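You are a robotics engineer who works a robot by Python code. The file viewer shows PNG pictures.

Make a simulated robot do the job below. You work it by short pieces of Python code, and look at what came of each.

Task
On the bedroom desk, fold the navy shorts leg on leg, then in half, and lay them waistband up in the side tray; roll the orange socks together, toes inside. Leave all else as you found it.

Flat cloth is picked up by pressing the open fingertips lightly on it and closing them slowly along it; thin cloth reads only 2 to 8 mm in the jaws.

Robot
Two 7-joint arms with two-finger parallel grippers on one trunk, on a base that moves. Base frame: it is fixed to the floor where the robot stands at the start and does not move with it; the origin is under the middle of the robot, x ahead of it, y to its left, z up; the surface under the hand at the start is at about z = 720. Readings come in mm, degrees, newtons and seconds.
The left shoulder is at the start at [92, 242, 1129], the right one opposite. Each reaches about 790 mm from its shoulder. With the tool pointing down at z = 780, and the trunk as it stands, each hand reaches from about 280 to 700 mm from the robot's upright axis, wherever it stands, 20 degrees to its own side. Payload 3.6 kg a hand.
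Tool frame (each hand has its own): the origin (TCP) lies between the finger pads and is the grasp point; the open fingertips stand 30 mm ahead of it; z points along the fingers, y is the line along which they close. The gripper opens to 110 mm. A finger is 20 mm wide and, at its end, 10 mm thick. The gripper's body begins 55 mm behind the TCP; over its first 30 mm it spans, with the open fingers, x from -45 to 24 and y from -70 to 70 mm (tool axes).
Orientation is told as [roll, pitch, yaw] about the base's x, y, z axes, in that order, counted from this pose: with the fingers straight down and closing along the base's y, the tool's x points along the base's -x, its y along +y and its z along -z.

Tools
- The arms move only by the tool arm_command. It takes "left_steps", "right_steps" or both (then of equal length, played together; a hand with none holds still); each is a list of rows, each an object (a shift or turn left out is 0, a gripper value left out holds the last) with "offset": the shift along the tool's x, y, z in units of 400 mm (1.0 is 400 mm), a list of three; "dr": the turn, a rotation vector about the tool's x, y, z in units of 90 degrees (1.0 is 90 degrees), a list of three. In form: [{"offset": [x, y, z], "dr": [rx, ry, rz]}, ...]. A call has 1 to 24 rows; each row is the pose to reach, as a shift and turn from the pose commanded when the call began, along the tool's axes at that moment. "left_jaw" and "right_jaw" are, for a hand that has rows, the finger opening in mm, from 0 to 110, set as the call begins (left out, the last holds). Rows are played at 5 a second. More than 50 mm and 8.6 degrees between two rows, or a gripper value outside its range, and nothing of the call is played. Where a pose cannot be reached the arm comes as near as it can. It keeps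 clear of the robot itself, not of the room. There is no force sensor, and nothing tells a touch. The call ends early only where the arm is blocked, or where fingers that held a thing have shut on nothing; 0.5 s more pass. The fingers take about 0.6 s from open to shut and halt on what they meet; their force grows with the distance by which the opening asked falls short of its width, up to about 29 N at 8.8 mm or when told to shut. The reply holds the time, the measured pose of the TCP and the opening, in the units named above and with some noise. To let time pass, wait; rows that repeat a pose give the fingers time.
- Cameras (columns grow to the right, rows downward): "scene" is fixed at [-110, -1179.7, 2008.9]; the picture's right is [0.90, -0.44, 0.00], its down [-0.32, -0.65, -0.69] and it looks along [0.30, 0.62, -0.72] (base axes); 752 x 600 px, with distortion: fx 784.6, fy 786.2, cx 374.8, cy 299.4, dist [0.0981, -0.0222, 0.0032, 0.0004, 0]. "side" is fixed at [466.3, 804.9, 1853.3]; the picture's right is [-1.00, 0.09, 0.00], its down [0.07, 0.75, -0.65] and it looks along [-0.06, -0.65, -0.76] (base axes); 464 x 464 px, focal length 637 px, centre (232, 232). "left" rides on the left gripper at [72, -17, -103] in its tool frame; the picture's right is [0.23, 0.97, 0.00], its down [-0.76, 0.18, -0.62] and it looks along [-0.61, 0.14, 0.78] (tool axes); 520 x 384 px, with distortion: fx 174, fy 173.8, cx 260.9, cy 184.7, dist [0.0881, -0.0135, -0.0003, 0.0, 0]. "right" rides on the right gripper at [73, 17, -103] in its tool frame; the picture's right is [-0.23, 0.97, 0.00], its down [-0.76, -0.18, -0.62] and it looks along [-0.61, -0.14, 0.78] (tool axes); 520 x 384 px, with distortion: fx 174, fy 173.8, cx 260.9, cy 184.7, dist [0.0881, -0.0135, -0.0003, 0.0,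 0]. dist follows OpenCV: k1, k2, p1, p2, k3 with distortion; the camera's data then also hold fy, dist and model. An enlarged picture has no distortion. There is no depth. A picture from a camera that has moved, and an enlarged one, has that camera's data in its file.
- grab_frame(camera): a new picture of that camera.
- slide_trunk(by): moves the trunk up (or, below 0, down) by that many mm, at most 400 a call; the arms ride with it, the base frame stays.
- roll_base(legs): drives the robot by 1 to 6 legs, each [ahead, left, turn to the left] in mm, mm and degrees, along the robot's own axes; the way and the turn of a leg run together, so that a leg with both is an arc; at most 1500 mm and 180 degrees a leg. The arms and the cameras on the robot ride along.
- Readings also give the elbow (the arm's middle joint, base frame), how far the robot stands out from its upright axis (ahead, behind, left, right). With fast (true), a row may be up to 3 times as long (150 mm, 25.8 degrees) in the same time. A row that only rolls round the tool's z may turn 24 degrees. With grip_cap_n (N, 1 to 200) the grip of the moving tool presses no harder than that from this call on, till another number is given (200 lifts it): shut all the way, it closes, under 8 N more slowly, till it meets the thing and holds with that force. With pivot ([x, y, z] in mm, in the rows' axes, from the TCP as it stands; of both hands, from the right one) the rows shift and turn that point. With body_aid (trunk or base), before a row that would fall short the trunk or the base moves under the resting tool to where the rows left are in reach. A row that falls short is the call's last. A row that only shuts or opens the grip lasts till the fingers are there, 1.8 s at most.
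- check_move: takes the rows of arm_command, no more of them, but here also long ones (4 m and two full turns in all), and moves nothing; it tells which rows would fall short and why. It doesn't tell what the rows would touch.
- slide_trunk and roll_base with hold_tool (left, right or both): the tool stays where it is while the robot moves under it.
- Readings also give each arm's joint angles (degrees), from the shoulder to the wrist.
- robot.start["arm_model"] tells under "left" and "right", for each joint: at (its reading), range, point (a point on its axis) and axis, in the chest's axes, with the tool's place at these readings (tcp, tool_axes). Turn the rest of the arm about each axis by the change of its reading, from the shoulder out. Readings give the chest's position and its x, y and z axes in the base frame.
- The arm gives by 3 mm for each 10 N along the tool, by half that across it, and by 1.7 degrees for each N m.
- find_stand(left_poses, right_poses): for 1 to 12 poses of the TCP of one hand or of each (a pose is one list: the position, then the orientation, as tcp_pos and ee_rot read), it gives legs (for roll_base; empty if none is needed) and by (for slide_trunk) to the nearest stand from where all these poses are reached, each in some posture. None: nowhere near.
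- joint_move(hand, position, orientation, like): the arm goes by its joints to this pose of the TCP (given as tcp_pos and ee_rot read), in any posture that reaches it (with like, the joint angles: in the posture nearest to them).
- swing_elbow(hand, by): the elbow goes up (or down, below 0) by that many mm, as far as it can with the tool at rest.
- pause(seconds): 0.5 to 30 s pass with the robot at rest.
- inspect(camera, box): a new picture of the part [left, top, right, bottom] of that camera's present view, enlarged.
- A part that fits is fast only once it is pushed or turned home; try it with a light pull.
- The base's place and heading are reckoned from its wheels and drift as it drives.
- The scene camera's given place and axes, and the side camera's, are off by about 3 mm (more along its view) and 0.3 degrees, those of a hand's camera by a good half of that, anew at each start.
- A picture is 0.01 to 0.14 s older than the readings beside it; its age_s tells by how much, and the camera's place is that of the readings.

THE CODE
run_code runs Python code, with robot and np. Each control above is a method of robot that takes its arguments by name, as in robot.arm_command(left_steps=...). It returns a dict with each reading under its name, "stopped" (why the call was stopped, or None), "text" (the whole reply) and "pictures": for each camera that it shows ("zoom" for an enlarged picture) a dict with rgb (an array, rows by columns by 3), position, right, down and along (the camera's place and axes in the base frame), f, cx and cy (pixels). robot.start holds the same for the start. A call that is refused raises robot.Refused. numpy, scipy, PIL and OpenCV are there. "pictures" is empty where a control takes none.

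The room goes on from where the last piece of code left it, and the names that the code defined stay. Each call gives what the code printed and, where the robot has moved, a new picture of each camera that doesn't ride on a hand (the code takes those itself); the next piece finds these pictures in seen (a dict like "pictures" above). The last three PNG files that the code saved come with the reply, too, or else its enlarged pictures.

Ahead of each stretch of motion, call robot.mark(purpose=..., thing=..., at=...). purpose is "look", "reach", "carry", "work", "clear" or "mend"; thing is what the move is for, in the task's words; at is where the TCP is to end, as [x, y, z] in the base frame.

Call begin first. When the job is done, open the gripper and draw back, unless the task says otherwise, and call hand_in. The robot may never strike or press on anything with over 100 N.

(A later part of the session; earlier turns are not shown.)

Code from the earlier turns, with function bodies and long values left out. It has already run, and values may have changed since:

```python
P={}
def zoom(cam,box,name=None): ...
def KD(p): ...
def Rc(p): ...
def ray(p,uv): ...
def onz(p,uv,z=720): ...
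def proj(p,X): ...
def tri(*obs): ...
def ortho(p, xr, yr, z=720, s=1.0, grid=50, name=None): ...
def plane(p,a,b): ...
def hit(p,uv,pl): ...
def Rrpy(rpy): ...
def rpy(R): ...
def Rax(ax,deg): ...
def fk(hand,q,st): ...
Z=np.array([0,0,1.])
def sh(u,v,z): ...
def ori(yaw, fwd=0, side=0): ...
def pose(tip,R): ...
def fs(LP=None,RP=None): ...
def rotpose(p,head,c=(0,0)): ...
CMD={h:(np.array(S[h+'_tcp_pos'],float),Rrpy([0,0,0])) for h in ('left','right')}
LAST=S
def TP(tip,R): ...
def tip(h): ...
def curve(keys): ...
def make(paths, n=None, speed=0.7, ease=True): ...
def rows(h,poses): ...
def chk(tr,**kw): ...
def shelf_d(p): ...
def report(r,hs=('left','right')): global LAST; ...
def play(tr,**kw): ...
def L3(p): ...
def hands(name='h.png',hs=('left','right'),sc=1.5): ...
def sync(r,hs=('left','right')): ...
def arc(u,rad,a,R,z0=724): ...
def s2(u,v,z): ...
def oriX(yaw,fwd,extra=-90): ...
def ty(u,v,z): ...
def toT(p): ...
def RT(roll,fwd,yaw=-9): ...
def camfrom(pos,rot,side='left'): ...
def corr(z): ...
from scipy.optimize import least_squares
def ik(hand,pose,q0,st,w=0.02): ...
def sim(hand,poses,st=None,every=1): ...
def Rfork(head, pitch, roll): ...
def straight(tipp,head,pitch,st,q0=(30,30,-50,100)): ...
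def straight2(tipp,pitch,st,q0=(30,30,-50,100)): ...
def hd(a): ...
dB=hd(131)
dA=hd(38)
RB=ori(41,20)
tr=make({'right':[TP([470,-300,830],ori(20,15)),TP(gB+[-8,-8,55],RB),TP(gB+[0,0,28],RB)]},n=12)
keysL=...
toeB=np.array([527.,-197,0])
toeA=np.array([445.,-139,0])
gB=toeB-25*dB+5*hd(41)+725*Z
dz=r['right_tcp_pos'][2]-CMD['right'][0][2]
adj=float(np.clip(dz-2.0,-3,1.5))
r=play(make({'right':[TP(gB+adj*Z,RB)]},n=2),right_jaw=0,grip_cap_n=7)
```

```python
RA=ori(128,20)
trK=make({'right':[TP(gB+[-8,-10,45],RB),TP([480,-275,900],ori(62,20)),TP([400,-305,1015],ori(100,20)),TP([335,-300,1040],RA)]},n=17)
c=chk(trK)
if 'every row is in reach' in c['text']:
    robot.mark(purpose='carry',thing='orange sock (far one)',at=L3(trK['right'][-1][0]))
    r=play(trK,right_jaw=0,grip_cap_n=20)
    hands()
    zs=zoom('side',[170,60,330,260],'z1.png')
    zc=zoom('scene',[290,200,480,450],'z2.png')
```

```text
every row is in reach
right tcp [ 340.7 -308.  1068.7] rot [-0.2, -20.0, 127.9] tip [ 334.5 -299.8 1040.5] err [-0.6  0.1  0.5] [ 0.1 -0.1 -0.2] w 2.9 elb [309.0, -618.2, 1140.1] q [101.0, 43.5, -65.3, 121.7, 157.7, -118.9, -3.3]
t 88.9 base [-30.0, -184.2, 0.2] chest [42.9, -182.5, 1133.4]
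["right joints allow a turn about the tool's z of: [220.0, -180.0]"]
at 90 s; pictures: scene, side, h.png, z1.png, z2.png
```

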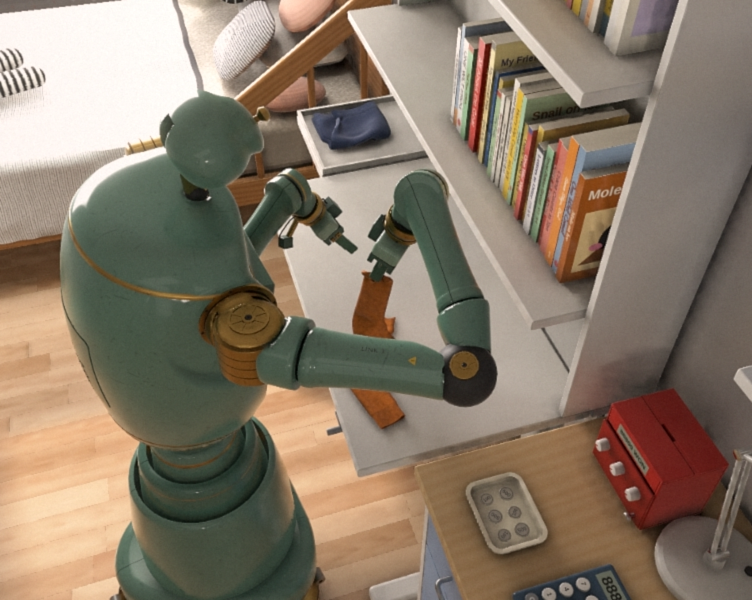

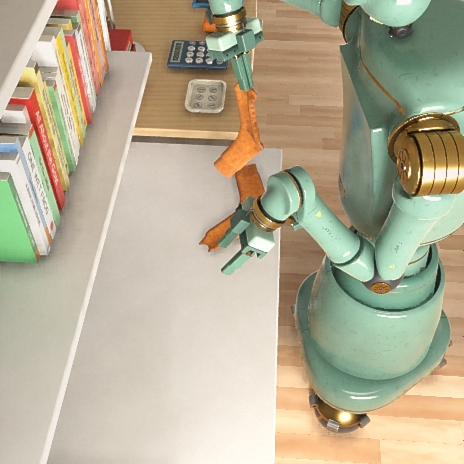

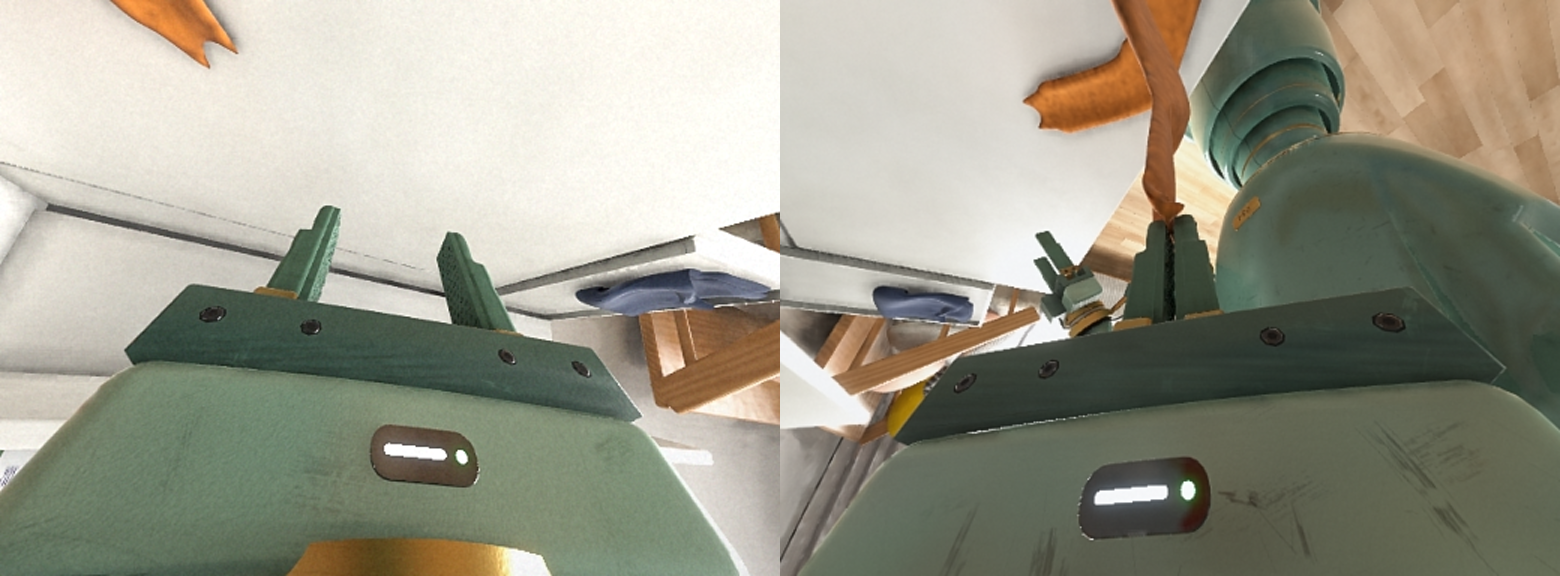

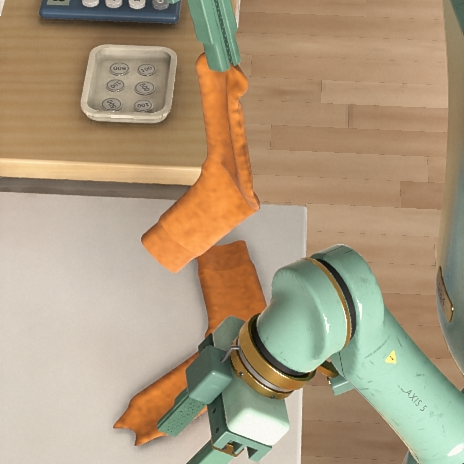

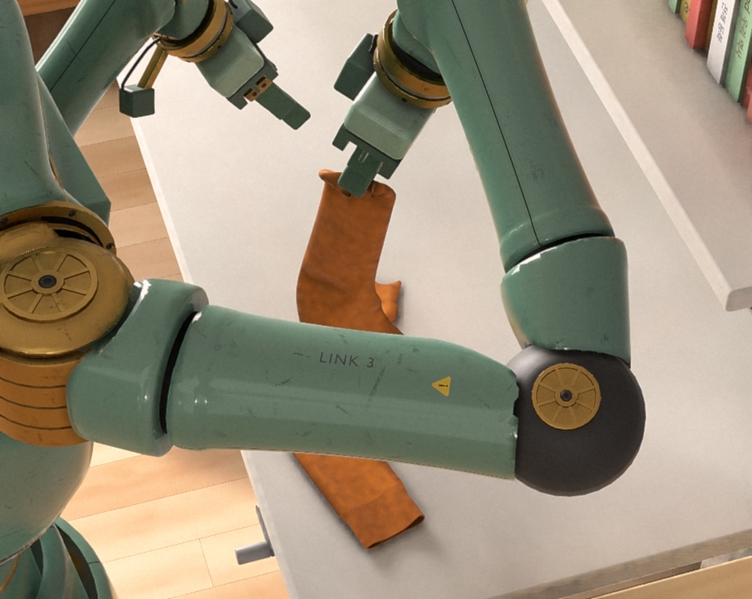

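```python
Rp=P['right']
def corrS(z):
    c=dict(z); c['position']=np.array(z['position'])+[2,-12,0]; return c
tp=tip('right')
for h in (-52,-40,-30):
    n=hd(h+90)
    print(h,[hit(corrS(zs),uv,(tp,n)) for uv in [(142,237),(176,272),(259,205),(205,162)]])
print('heel',tri((corrS(zs),(259,205)),(corr(zc),(298,305))))
def RAs(t): return Rax(hd(128),t)@RA
endB=toeA-44*dA+5*hd(128)
keysM=[TP([285,-290,1020],RAs(22)),TP([268,-275,965],RAs(36)),TP([310,-240,875],RAs(42)),TP([362,-202,795],RAs(44)),TP(endB+748*Z,RAs(44))]
trM=make({'right':keysM},n=16); chk(trM); sim('right',trM['right'],every=3); print(endB)
```

```text
-52 [array([ 409.5, -395.4,  746.6]), array([ 376.1, -352.6,  731.9]), array([ 303.4, -259.5,  904.7]), array([ 349.4, -318.4,  912.1])]
-40 [array([ 411.1, -363.8,  775.9]), array([ 377.5, -335.6,  748.5]), array([ 301.5, -271.9,  893.6]), array([ 350. , -312.6,  917. ])]
-30 [array([ 412. , -344.5,  794. ]), array([ 378.3, -325. ,  758.9]), array([ 300.2, -279.9,  886.4]), array([ 350.4, -308.9,  920.1])]
heel (array([ 301. , -269.3,  895.7]), [0.9, 0.9])
right hand would fall short: row 3, 4, 5, 6, 7, 8, 9, 10, 15, 16 (row 3: joint 5 at its end (1 is at the shoulder); short by 4.0 mm and 2.0 degrees; the last pose is in reach with the trunk moved by -100.0 mm; with body_aid the robot looks for a place from which the rows are in reach)
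0 [ 102.   42.  -68.  121.  161. -120.   -1.] e 0.0 elb [ 312. -614. 1145.] wr [ 381. -351. 1246.] shelf 168
3 [ 118.   39.  -91.  121.  164. -107.   -8.] e 11.6 elb [ 314. -597. 1204.] wr [ 380. -316. 1219.] shelf 175
6 [ 107.   29.  -96.  116.  164. -109.   -1.] e 19.7 elb [ 349. -550. 1152.] wr [ 396. -265. 1130.] shelf 167
9 [  91.   16.  -95.   90.  164. -125.   -0.] e 5.4 elb [ 365. -482. 1069.] wr [ 465. -214. 1024.] shelf 107
12 [  82.   -0.  -95.   55.  163. -137.   -8.] e 0.0 elb [ 355. -392. 1021.] wr [ 524. -171.  941.] shelf 55
15 [  78.  -22.  -97.   11.  157. -140.  -30.] e 17.8 elb [ 316. -279. 1015.] wr [ 549. -144.  909.] shelf 34
[ 407.24921946 -162.14905115    0.        ]
at 91 s; pictures: scene, side
```

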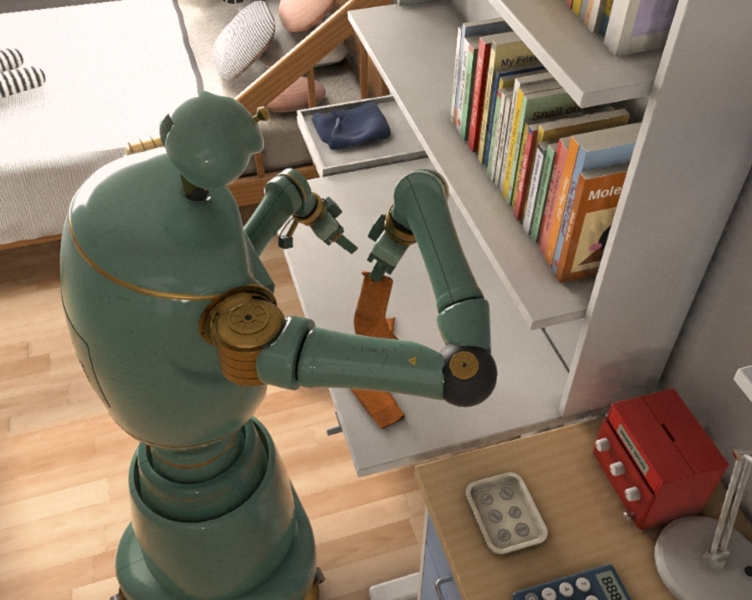

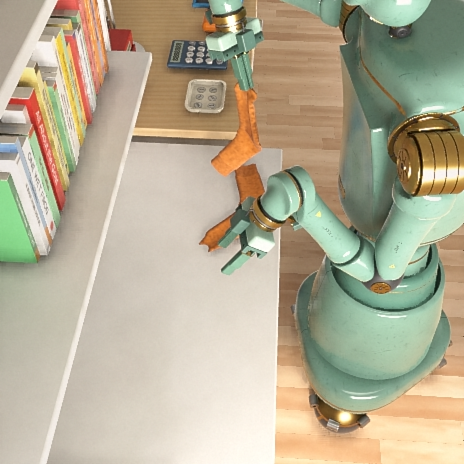

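```python
def mk(s,t0):
    return [TP([290,-300,1045],RAs(t0*0.5)),TP(np.r_[s,1022],RAs(t0)),TP(np.r_[s,0]+45*dA+950*Z,RAs(t0+3)),TP(endB-95*dA+840*Z,RAs(18)),TP(endB-40*dA+775*Z,RAs(22)),TP(endB+742*Z,RAs(24))]
for s,t0 in (([235,-297],0),([235,-297],8),([250,-285],5),([220,-308],0)):
    trM=make({'right':mk(s,t0)},n=18); print(s,t0); chk(trM)
trM=make({'right':mk([235,-297],0)},n=18); sim('right',trM['right'],every=3)
```

```text
[235, -297] 0
every row is in reach
[235, -297] 8
every row is in reach
[250, -285] 5
every row is in reach
[220, -308] 0
right hand would fall short: row 5, 6 (row 5: joint 4 at its end (1 is at the shoulder); short by 10.0 mm and 0.0 degrees; another posture of the arm reaches the last pose; with body_aid the robot looks for a place from which the rows are in reach)
0 [ 102.   44.  -65.  125.  159. -118.   -2.] e 0.0 elb [ 306. -622. 1143.] wr [ 365. -359. 1250.] shelf 183
3 [ 102.   46.  -63.  140.  157. -109.    6.] e 0.0 elb [ 298. -631. 1144.] wr [ 292. -358. 1240.] shelf 255
6 [  91.   41.  -69.  138.  142. -109.    5.] e 0.0 elb [ 314. -609. 1094.] wr [ 314. -330. 1173.] shelf 237
9 [  83.   31.  -77.  120.  136. -112.   -1.] e 0.0 elb [ 333. -560. 1046.] wr [ 381. -278. 1092.] shelf 179
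12 [  78.   19.  -81.   96.  134. -116.   -9.] e 0.0 elb [ 344. -498. 1012.] wr [ 446. -227. 1014.] shelf 123
15 [  74.    7.  -82.   72.  131. -119.  -20.] e 0.0 elb [ 343. -434.  990.] wr [ 494. -190.  955.] shelf 81
17 [  74.   -1.  -81.   55.  129. -120.  -27.] e 0.0 elb [ 340. -390.  988.] wr [ 520. -170.  931.] shelf 59
at 91 s; pictures: scene, side
```

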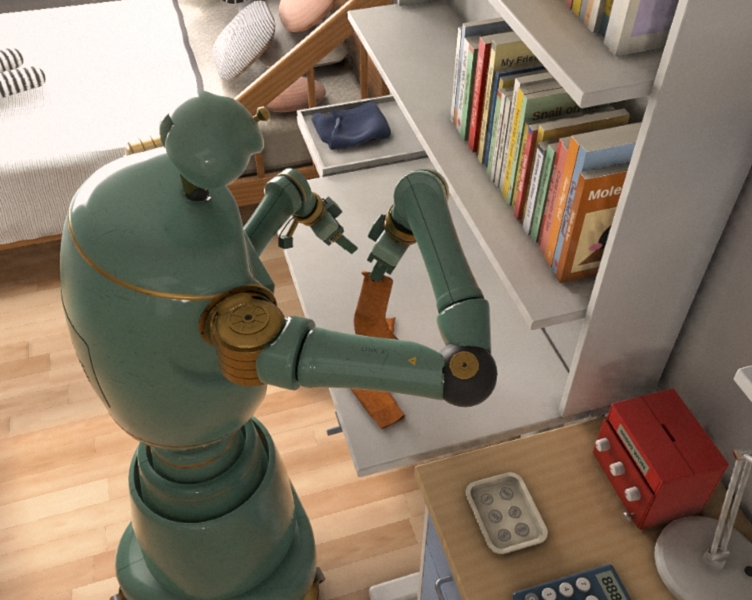

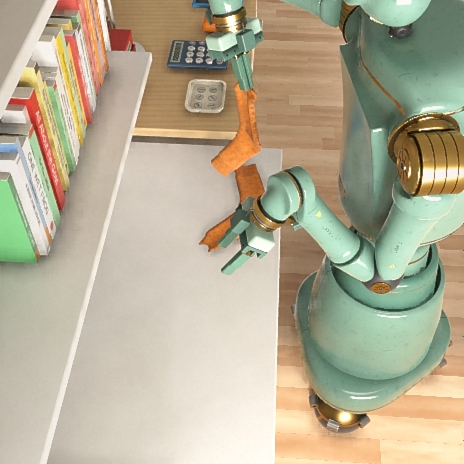

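```python
trM=make({'right':mk([250,-287],6)},n=18)
c=chk(trM)
if 'every row is in reach' in c['text']:
    robot.mark(purpose='carry',thing='orange sock (onto the other)',at=L3(trM['right'][-1][0]))
    r=play(trM)
    hands()
    zs=zoom('side',[170,130,310,280],'z1.png')
    zc=zoom('scene',[310,280,460,450],'z2.png')
```

```text
every row is in reach
right tcp [ 422.6 -162.8  767.5] rot [25.1, -18.3, 119.7] tip [ 407.3 -161.7  741.7] err [-0.   0.4 -0.3] [ 0.2 -0.2  0. ] w 2.6 elb [340.2, -390.3, 987.7] q [73.4, -0.8, -80.7, 55.1, 128.9, -120.1, -27.1]
t 95.2 base [-30.0, -184.2, 0.2] chest [42.8, -182.5, 1133.8]
["right joints allow a turn about the tool's z of: [220.0, -160.0]"]
at 95 s; pictures: scene, side, h.png, z1.png, z2.png
```

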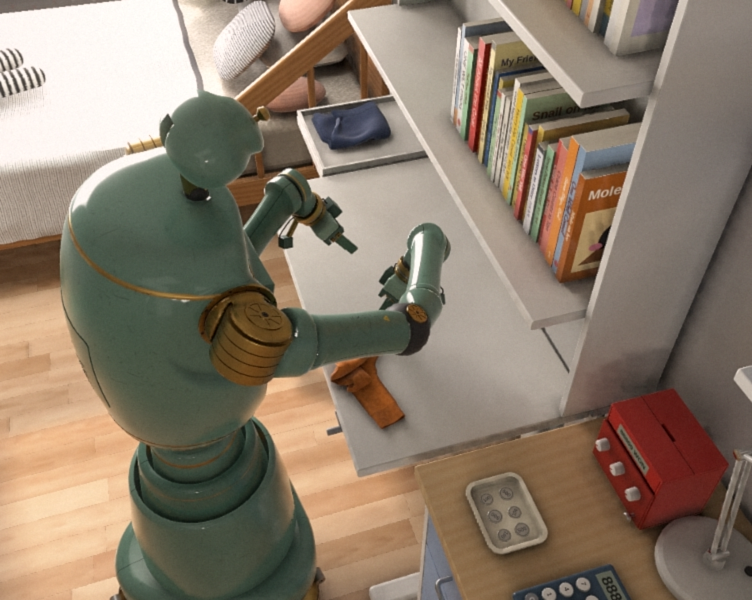

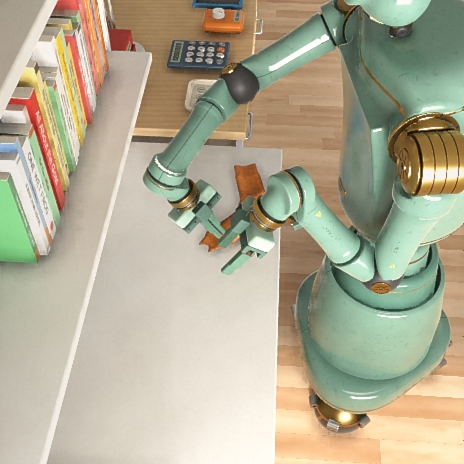

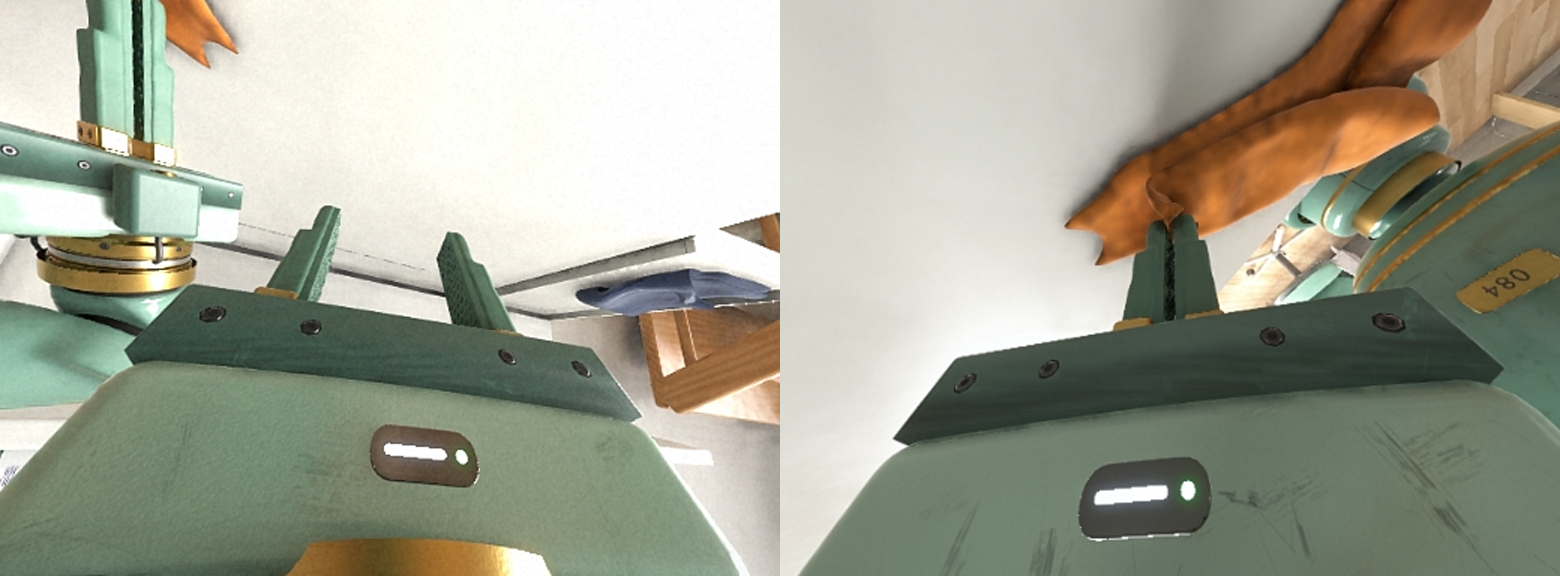

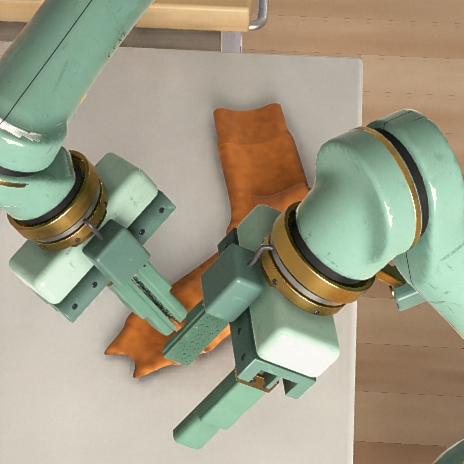

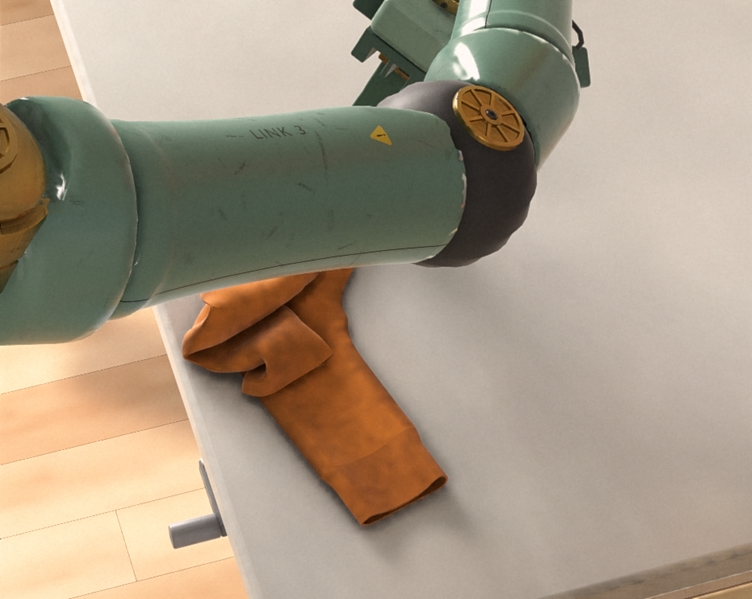

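```python
gA=toeA-24*dA+5*hd(128)
trN=make({'right':[TP(endB+8*dA+748*Z,RAs(18)),TP(gA+755*Z,RA)]},n=6)
robot.mark(purpose='reach',thing='orange socks (both toes)',at=L3(trN['right'][-1][0]))
r=play(trN,right_jaw=48)
hands()
b=ortho(P['right'],(330,500),(-260,-80),z=730,s=4,grid=20,name='o.png')
zs=zoom('side',[170,130,310,280],'z1.png')
```

```text
right tcp [ 429.3 -157.8  783.8] rot [0.2, -19.8, 128.2] tip [ 422.9 -149.9  755.6] err [-0.   0.1  0.6] [-0.3  0.   0.3] w 48.0 elb [325.8, -460.1, 964.0] q [67.7, 11.9, -73.7, 82.5, 105.3, -101.4, -32.0]
t 96.8 base [-30.0, -184.2, 0.2] chest [42.7, -182.5, 1133.7]
["right joints allow a turn about the tool's z of: [210.0, -140.0]"]
at 97 s; pictures: scene, side, h.png, o.png, z1.png
```

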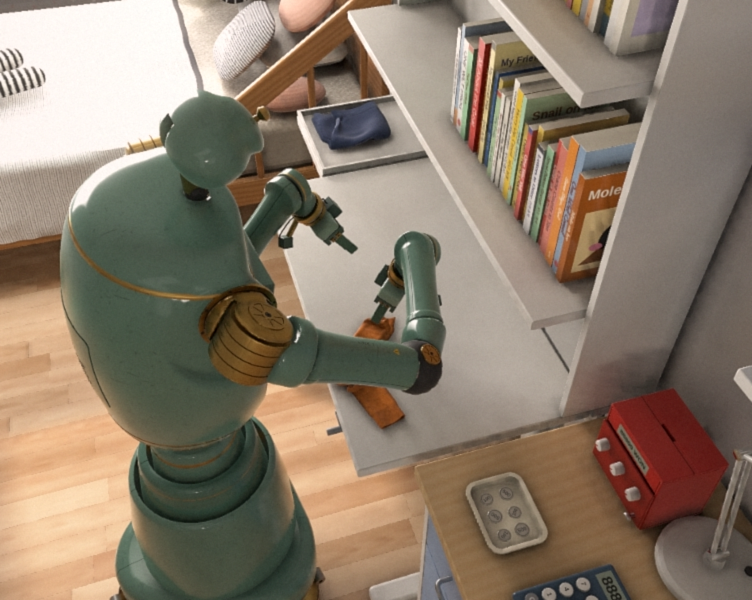

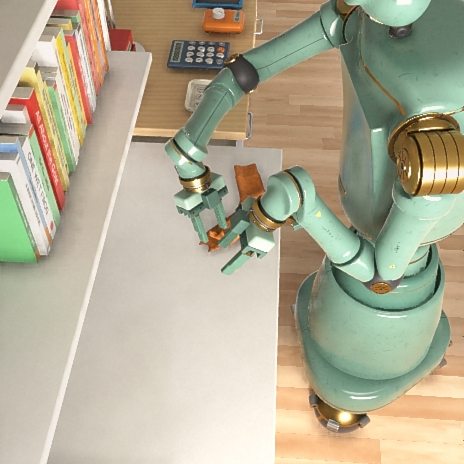

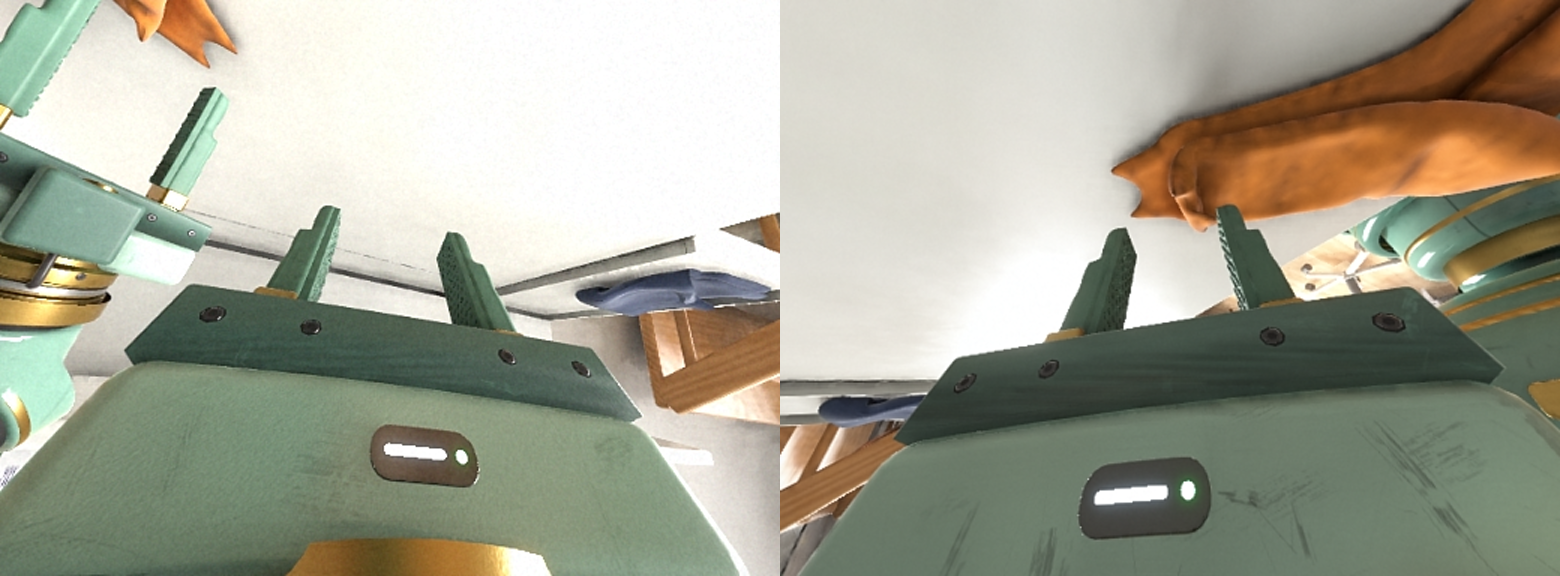

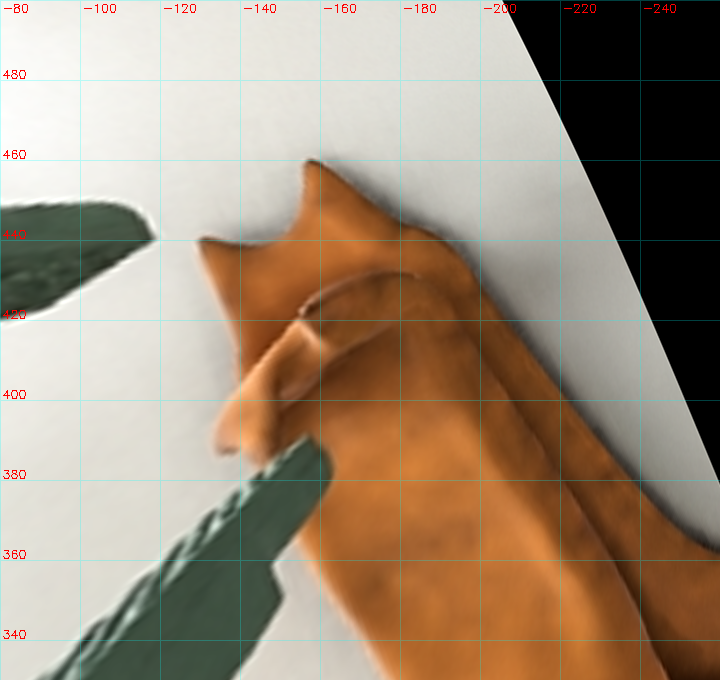

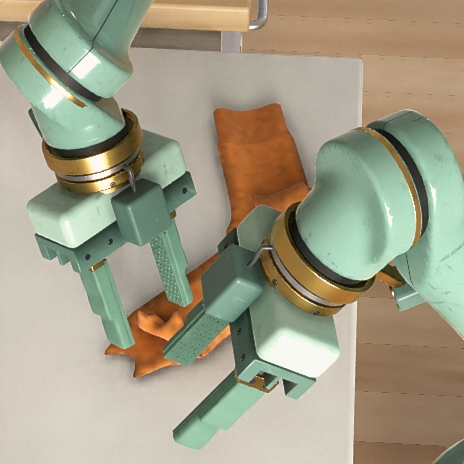

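```python
toeA=np.array([449.,-141,0])
gA=toeA-28*dA+5*hd(128)+727*Z
robot.mark(purpose='reach',thing='orange socks (both toes)',at=L3(TP(gA,RA)[0]))
r=play(make({'right':[TP(gA+16*Z,RA),TP(gA,RA)]},n=4),right_jaw=52)
dz=r['right_tcp_pos'][2]-CMD['right'][0][2]
adj=float(np.clip(dz-2.3,-3,1.5)); print(dz,adj)
hands('h0.png',hs=('right',),sc=2)
robot.mark(purpose='work',thing='orange socks (both toes)',at=L3(TP(gA,RA)[0]))
r=play(make({'right':[TP(gA+adj*Z,RA)]},n=2),right_jaw=0,grip_cap_n=7)
hands()
zr=zoom('right',[200,90,330,190],'z1.png')
```

```text
right tcp [ 430.5 -161.8  755.7] rot [-0.2, -20.1, 128.3] tip [ 424.2 -153.6  727.5] err [0.3 0.6 0.5] [ 0.2 -0.1  0.2] w 51.8 elb [316.9, -459.1, 950.9] q [64.7, 11.6, -73.4, 79.6, 101.7, -98.5, -36.7]
t 98.0 base [-30.0, -184.2, 0.2] chest [42.7, -182.4, 1133.8]
["right joints allow a turn about the tool's z of: [210.0, -130.0]"]
0.5092213764227154 -1.7907786235772845
right tcp [ 430.2 -162.1  754.8] rot [0.0, -20.1, 127.8] tip [ 423.9 -154.   726.6] err [0.  0.3 1.4] [ 0.1  0.1 -0.2] w 3.8 elb [317.0, -458.1, 949.9] q [64.6, 11.6, -73.4, 79.4, 101.7, -98.4, -36.4]
t 102.1 base [-30.0, -184.2, 0.2] chest [42.6, -182.5, 1133.8]
["right joints allow a turn about the tool's z of: [210.0, -130.0]"]
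at 102 s; pictures: scene, side, h0.png, h.png, z1.png
```

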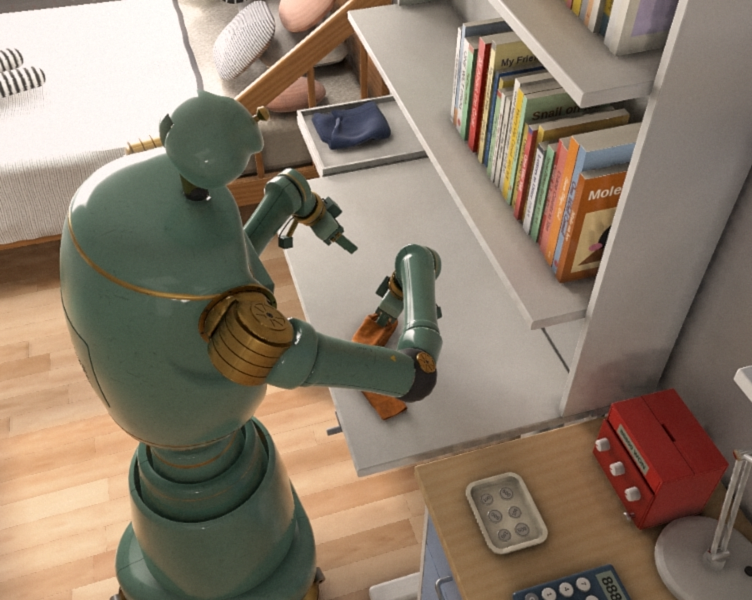

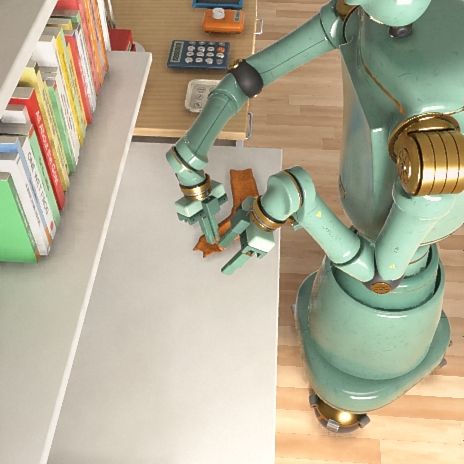

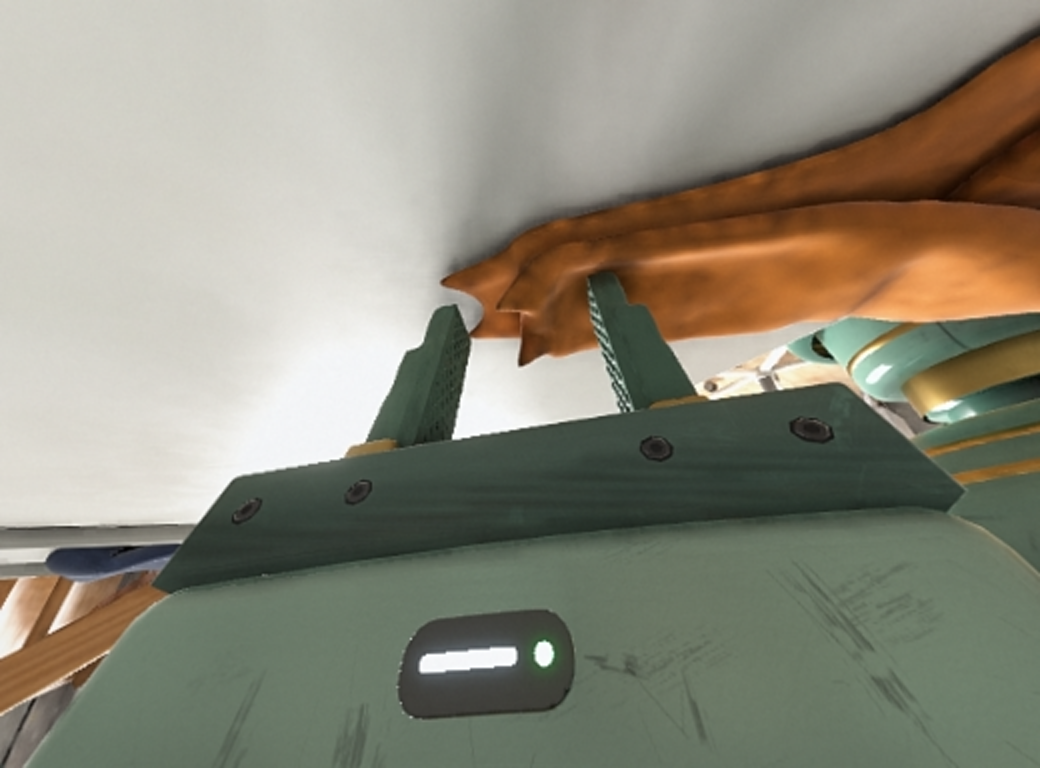

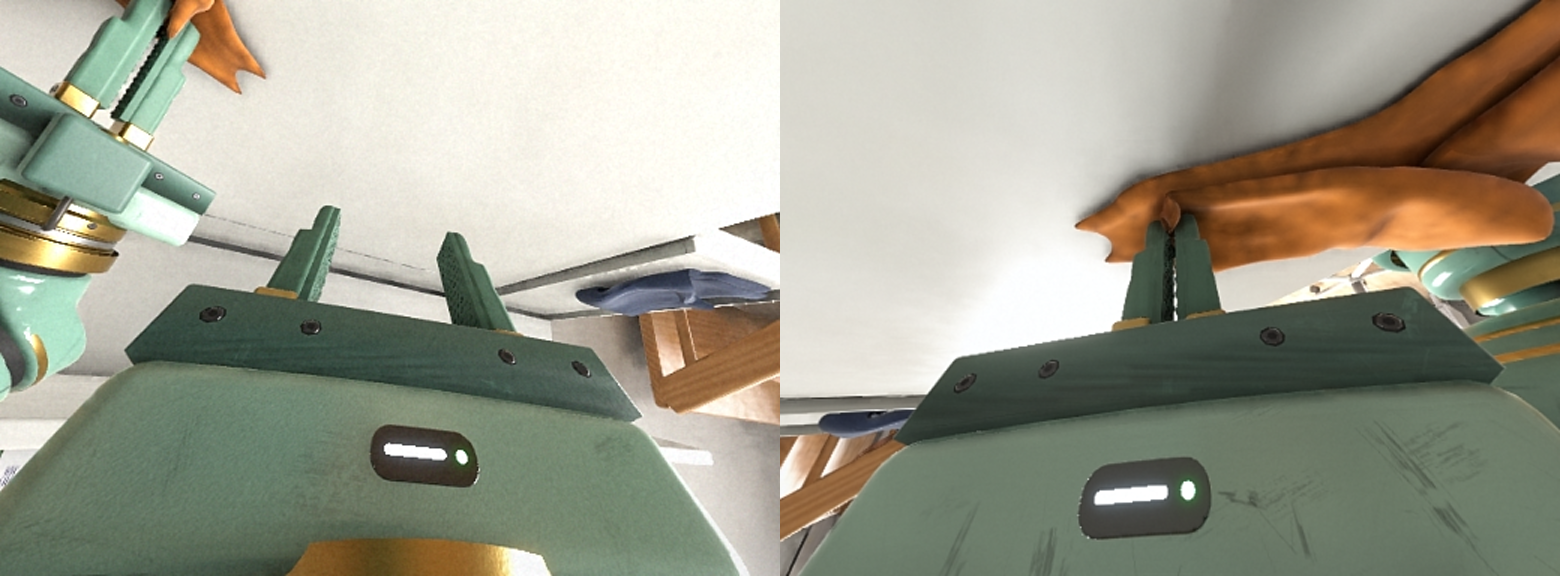

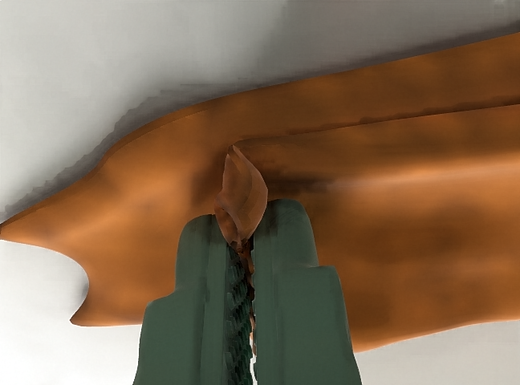

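```python
b=ortho(P['right'],(380,520),(-220,-80),z=725,s=4,grid=20,name='o0.png')
h1=onz(P['right'],((1076-780)/1.5,226/1.5),726); h2=onz(P['right'],((1106-780)/1.5,260/1.5),726); print(h1,h2)
toeA=(h1+h2)/2*[1,1,0]
gA=toeA-25*dA+4*hd(128)
print(gA,(gA-tip('right'))@dA)
robot.mark(purpose='mend',thing='orange socks (both toes)',at=L3(TP(gA+724*Z,RAs(6))[0]))
t0=tip('right')
tr=make({'right':[TP(t0+[0,0,12],RAs(2)),TP(gA+740*Z,RAs(6))]},n=4)
r=play(tr,right_jaw=54)
hands(hs=('right',),sc=2)
b=ortho(P['right'],(380,520),(-220,-80),z=726,s=4,grid=20,name='o.png')
```

```text
[ 473.25109691 -139.62466801  726.        ] [ 451.48430074 -114.61672602  726.        ]
[ 440.20478408 -139.36019088    0.        ] 22.078842577243904
right tcp [ 448.7 -145.   767.7] rot [6.2, -20.2, 125.9] tip [ 440.  -138.6  739.7] err [-0.1  0.6 -0.3] [0.4 0.  0. ] w 54.1 elb [333.1, -418.8, 971.0] q [69.4, 4.3, -74.1, 66.7, 109.6, -104.5, -36.5]
t 103.4 base [-30.0, -184.2, 0.2] chest [42.9, -182.5, 1133.7]
["right joints allow a turn about the tool's z of: [240.0, -140.0]"]
at 103 s; pictures: scene, side, o0.png, h.png, o.png
```

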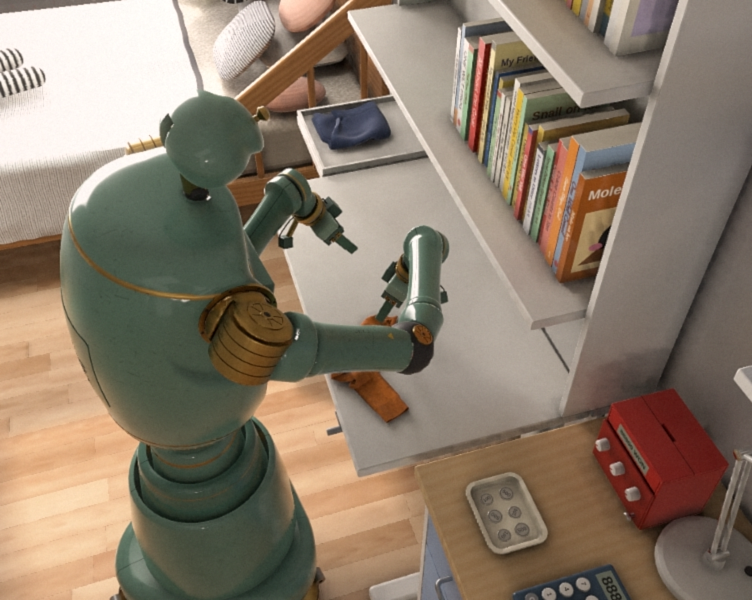

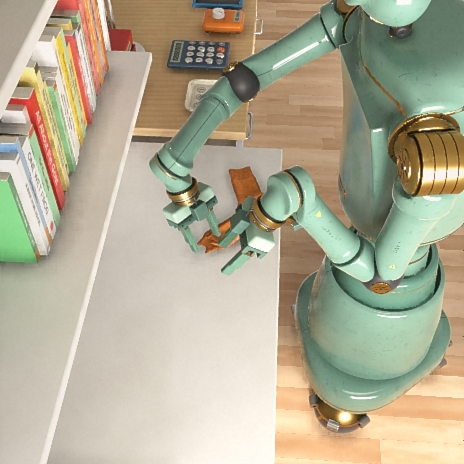

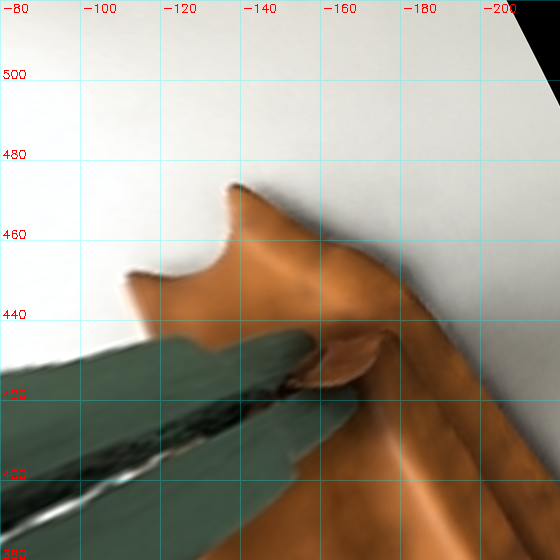

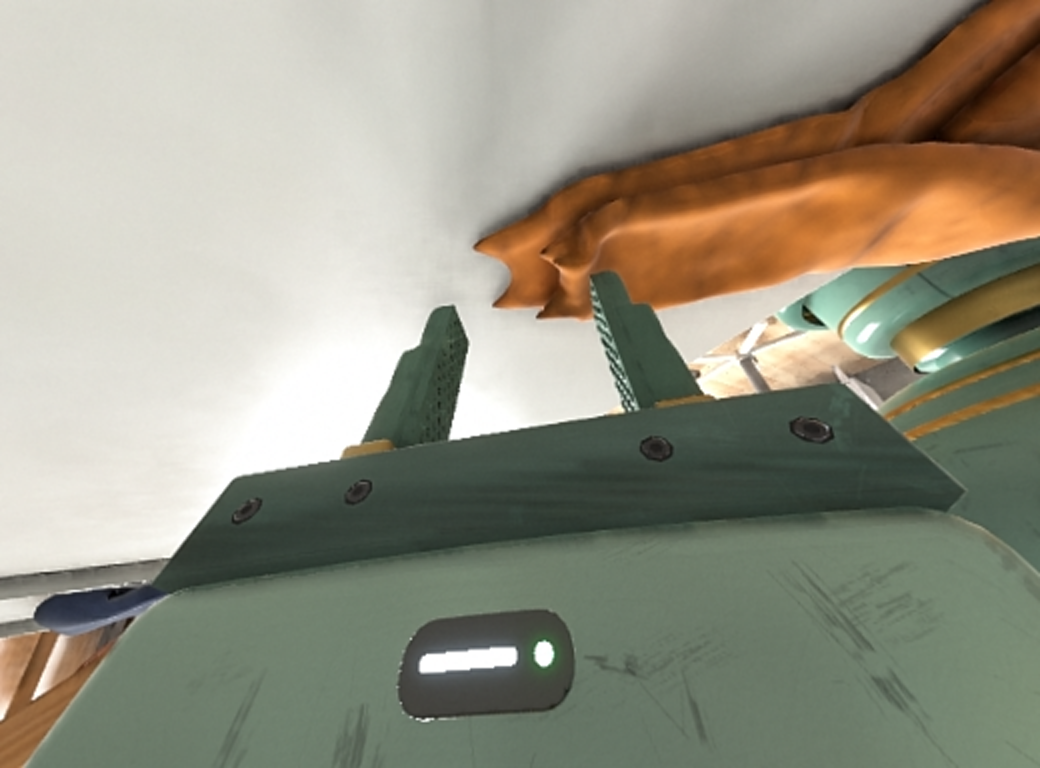

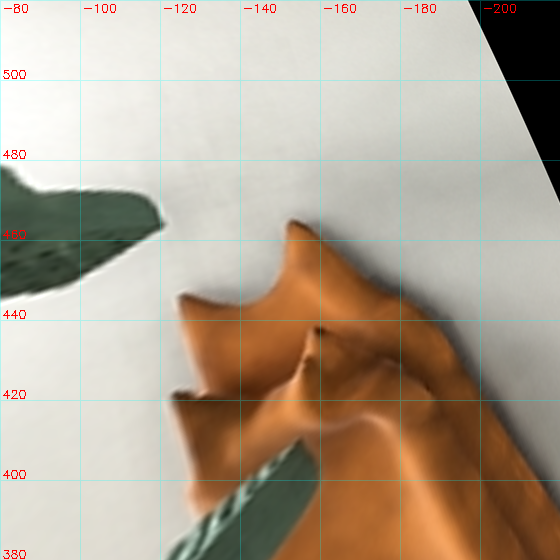

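```python
toeA=np.array([455.,-139,0]); gA=toeA-30*dA+4*hd(128)
robot.mark(purpose='mend',thing='orange socks (both toes)',at=L3(TP(gA+723.5*Z,RAs(6))[0]))
r=play(make({'right':[TP(gA+738*Z,RAs(6)),TP(gA+723.5*Z,RAs(6))]},n=4))
dz=r['right_tcp_pos'][2]-CMD['right'][0][2]
adj=float(np.clip(dz-2.0,-3,1.5)); print(dz,adj)
hands('h0.png',hs=('right',),sc=2)
```

```text
right tcp [ 437.7 -160.2  754.9] rot [6.3, -20.0, 125.9] tip [ 429.1 -153.9  726.9] err [0.2 0.4 3.4] [0.1 0.  0.1] w 53.8 elb [326.0, -435.0, 960.8] q [67.3, 7.4, -74.5, 70.5, 108.1, -103.5, -36.4]
t 104.5 base [-30.0, -184.2, 0.2] chest [41.4, -182.9, 1134.2]
["right joints allow a turn about the tool's z of: [240.0, -140.0]"]
3.3636534113725247 1.3636534113725247
at 104 s; pictures: scene, side, h0.png
```

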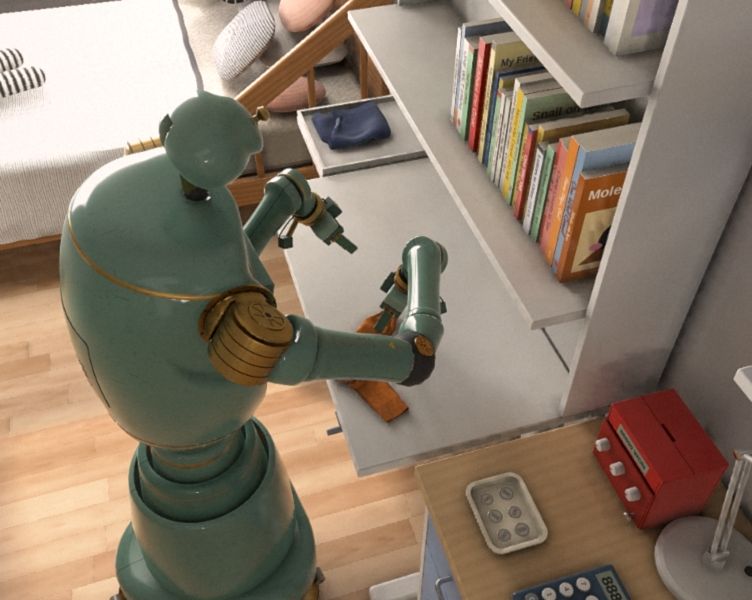

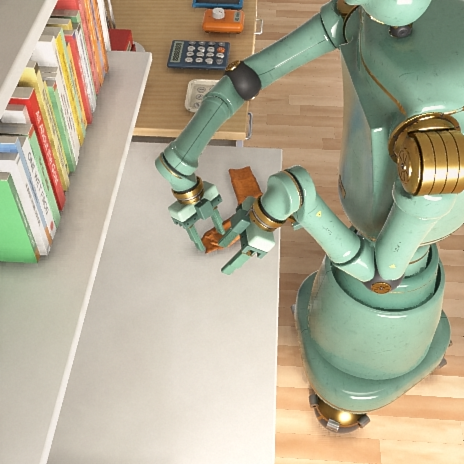

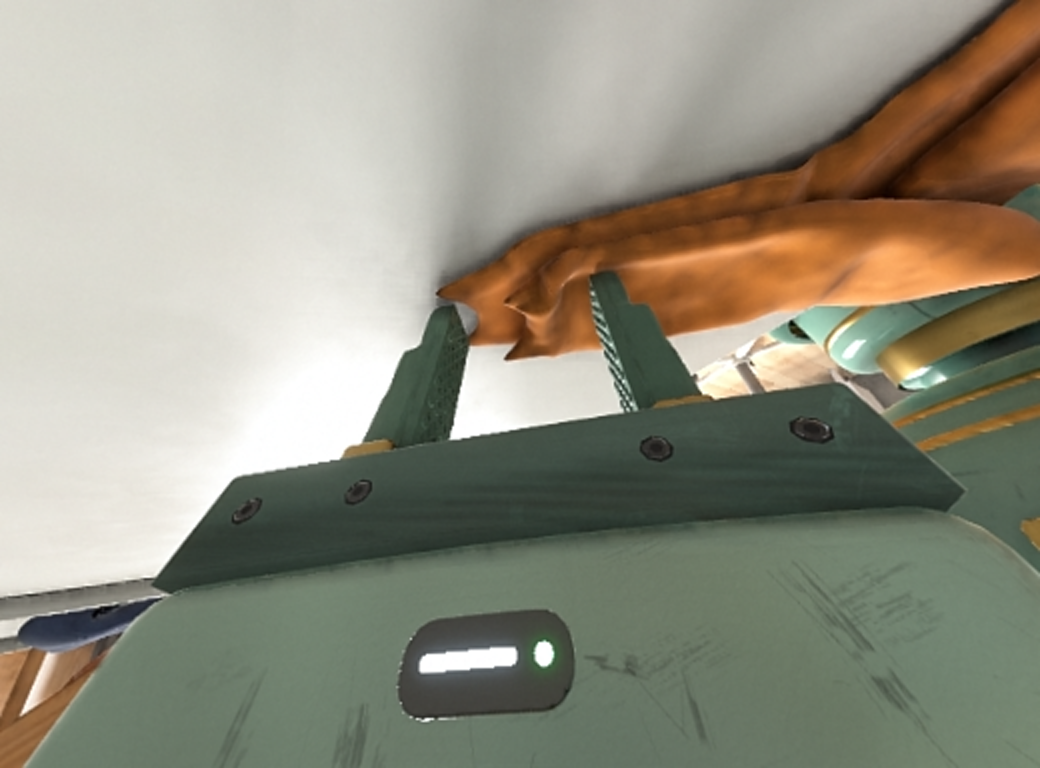

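```python
robot.mark(purpose='work',thing='orange socks (both toes)',at=L3(TP(gA+723.5*Z,RAs(9))[0]))
tr=make({'right':[TP(gA+724*Z,RAs(5)),TP(gA+723.7*Z,RAs(6)),TP(gA+723.5*Z,RAs(10))]},n=16,ease=False)
r=play(tr,right_jaw=0,grip_cap_n=7)
hands()
zr=zoom('right',[200,90,330,190],'z1.png')
zs=zoom('side',[170,190,270,280],'z2.png')
```

```text
right tcp [ 439.1 -158.8  753.8] rot [10.6, -19.8, 124.4] tip [ 428.9 -153.7  726.1] err [0.  0.6 2.5] [0.1 0.  0. ] w 5.8 elb [330.0, -420.1, 967.0] q [68.8, 4.6, -75.3, 64.9, 112.2, -107.1, -35.7]
t 107.9 base [-30.0, -184.2, 0.2] chest [41.9, -182.6, 1134.0]
["right joints allow a turn about the tool's z of: [240.0, -140.0]"]
at 108 s; pictures: scene, side, h.png, z1.png, z2.png
```

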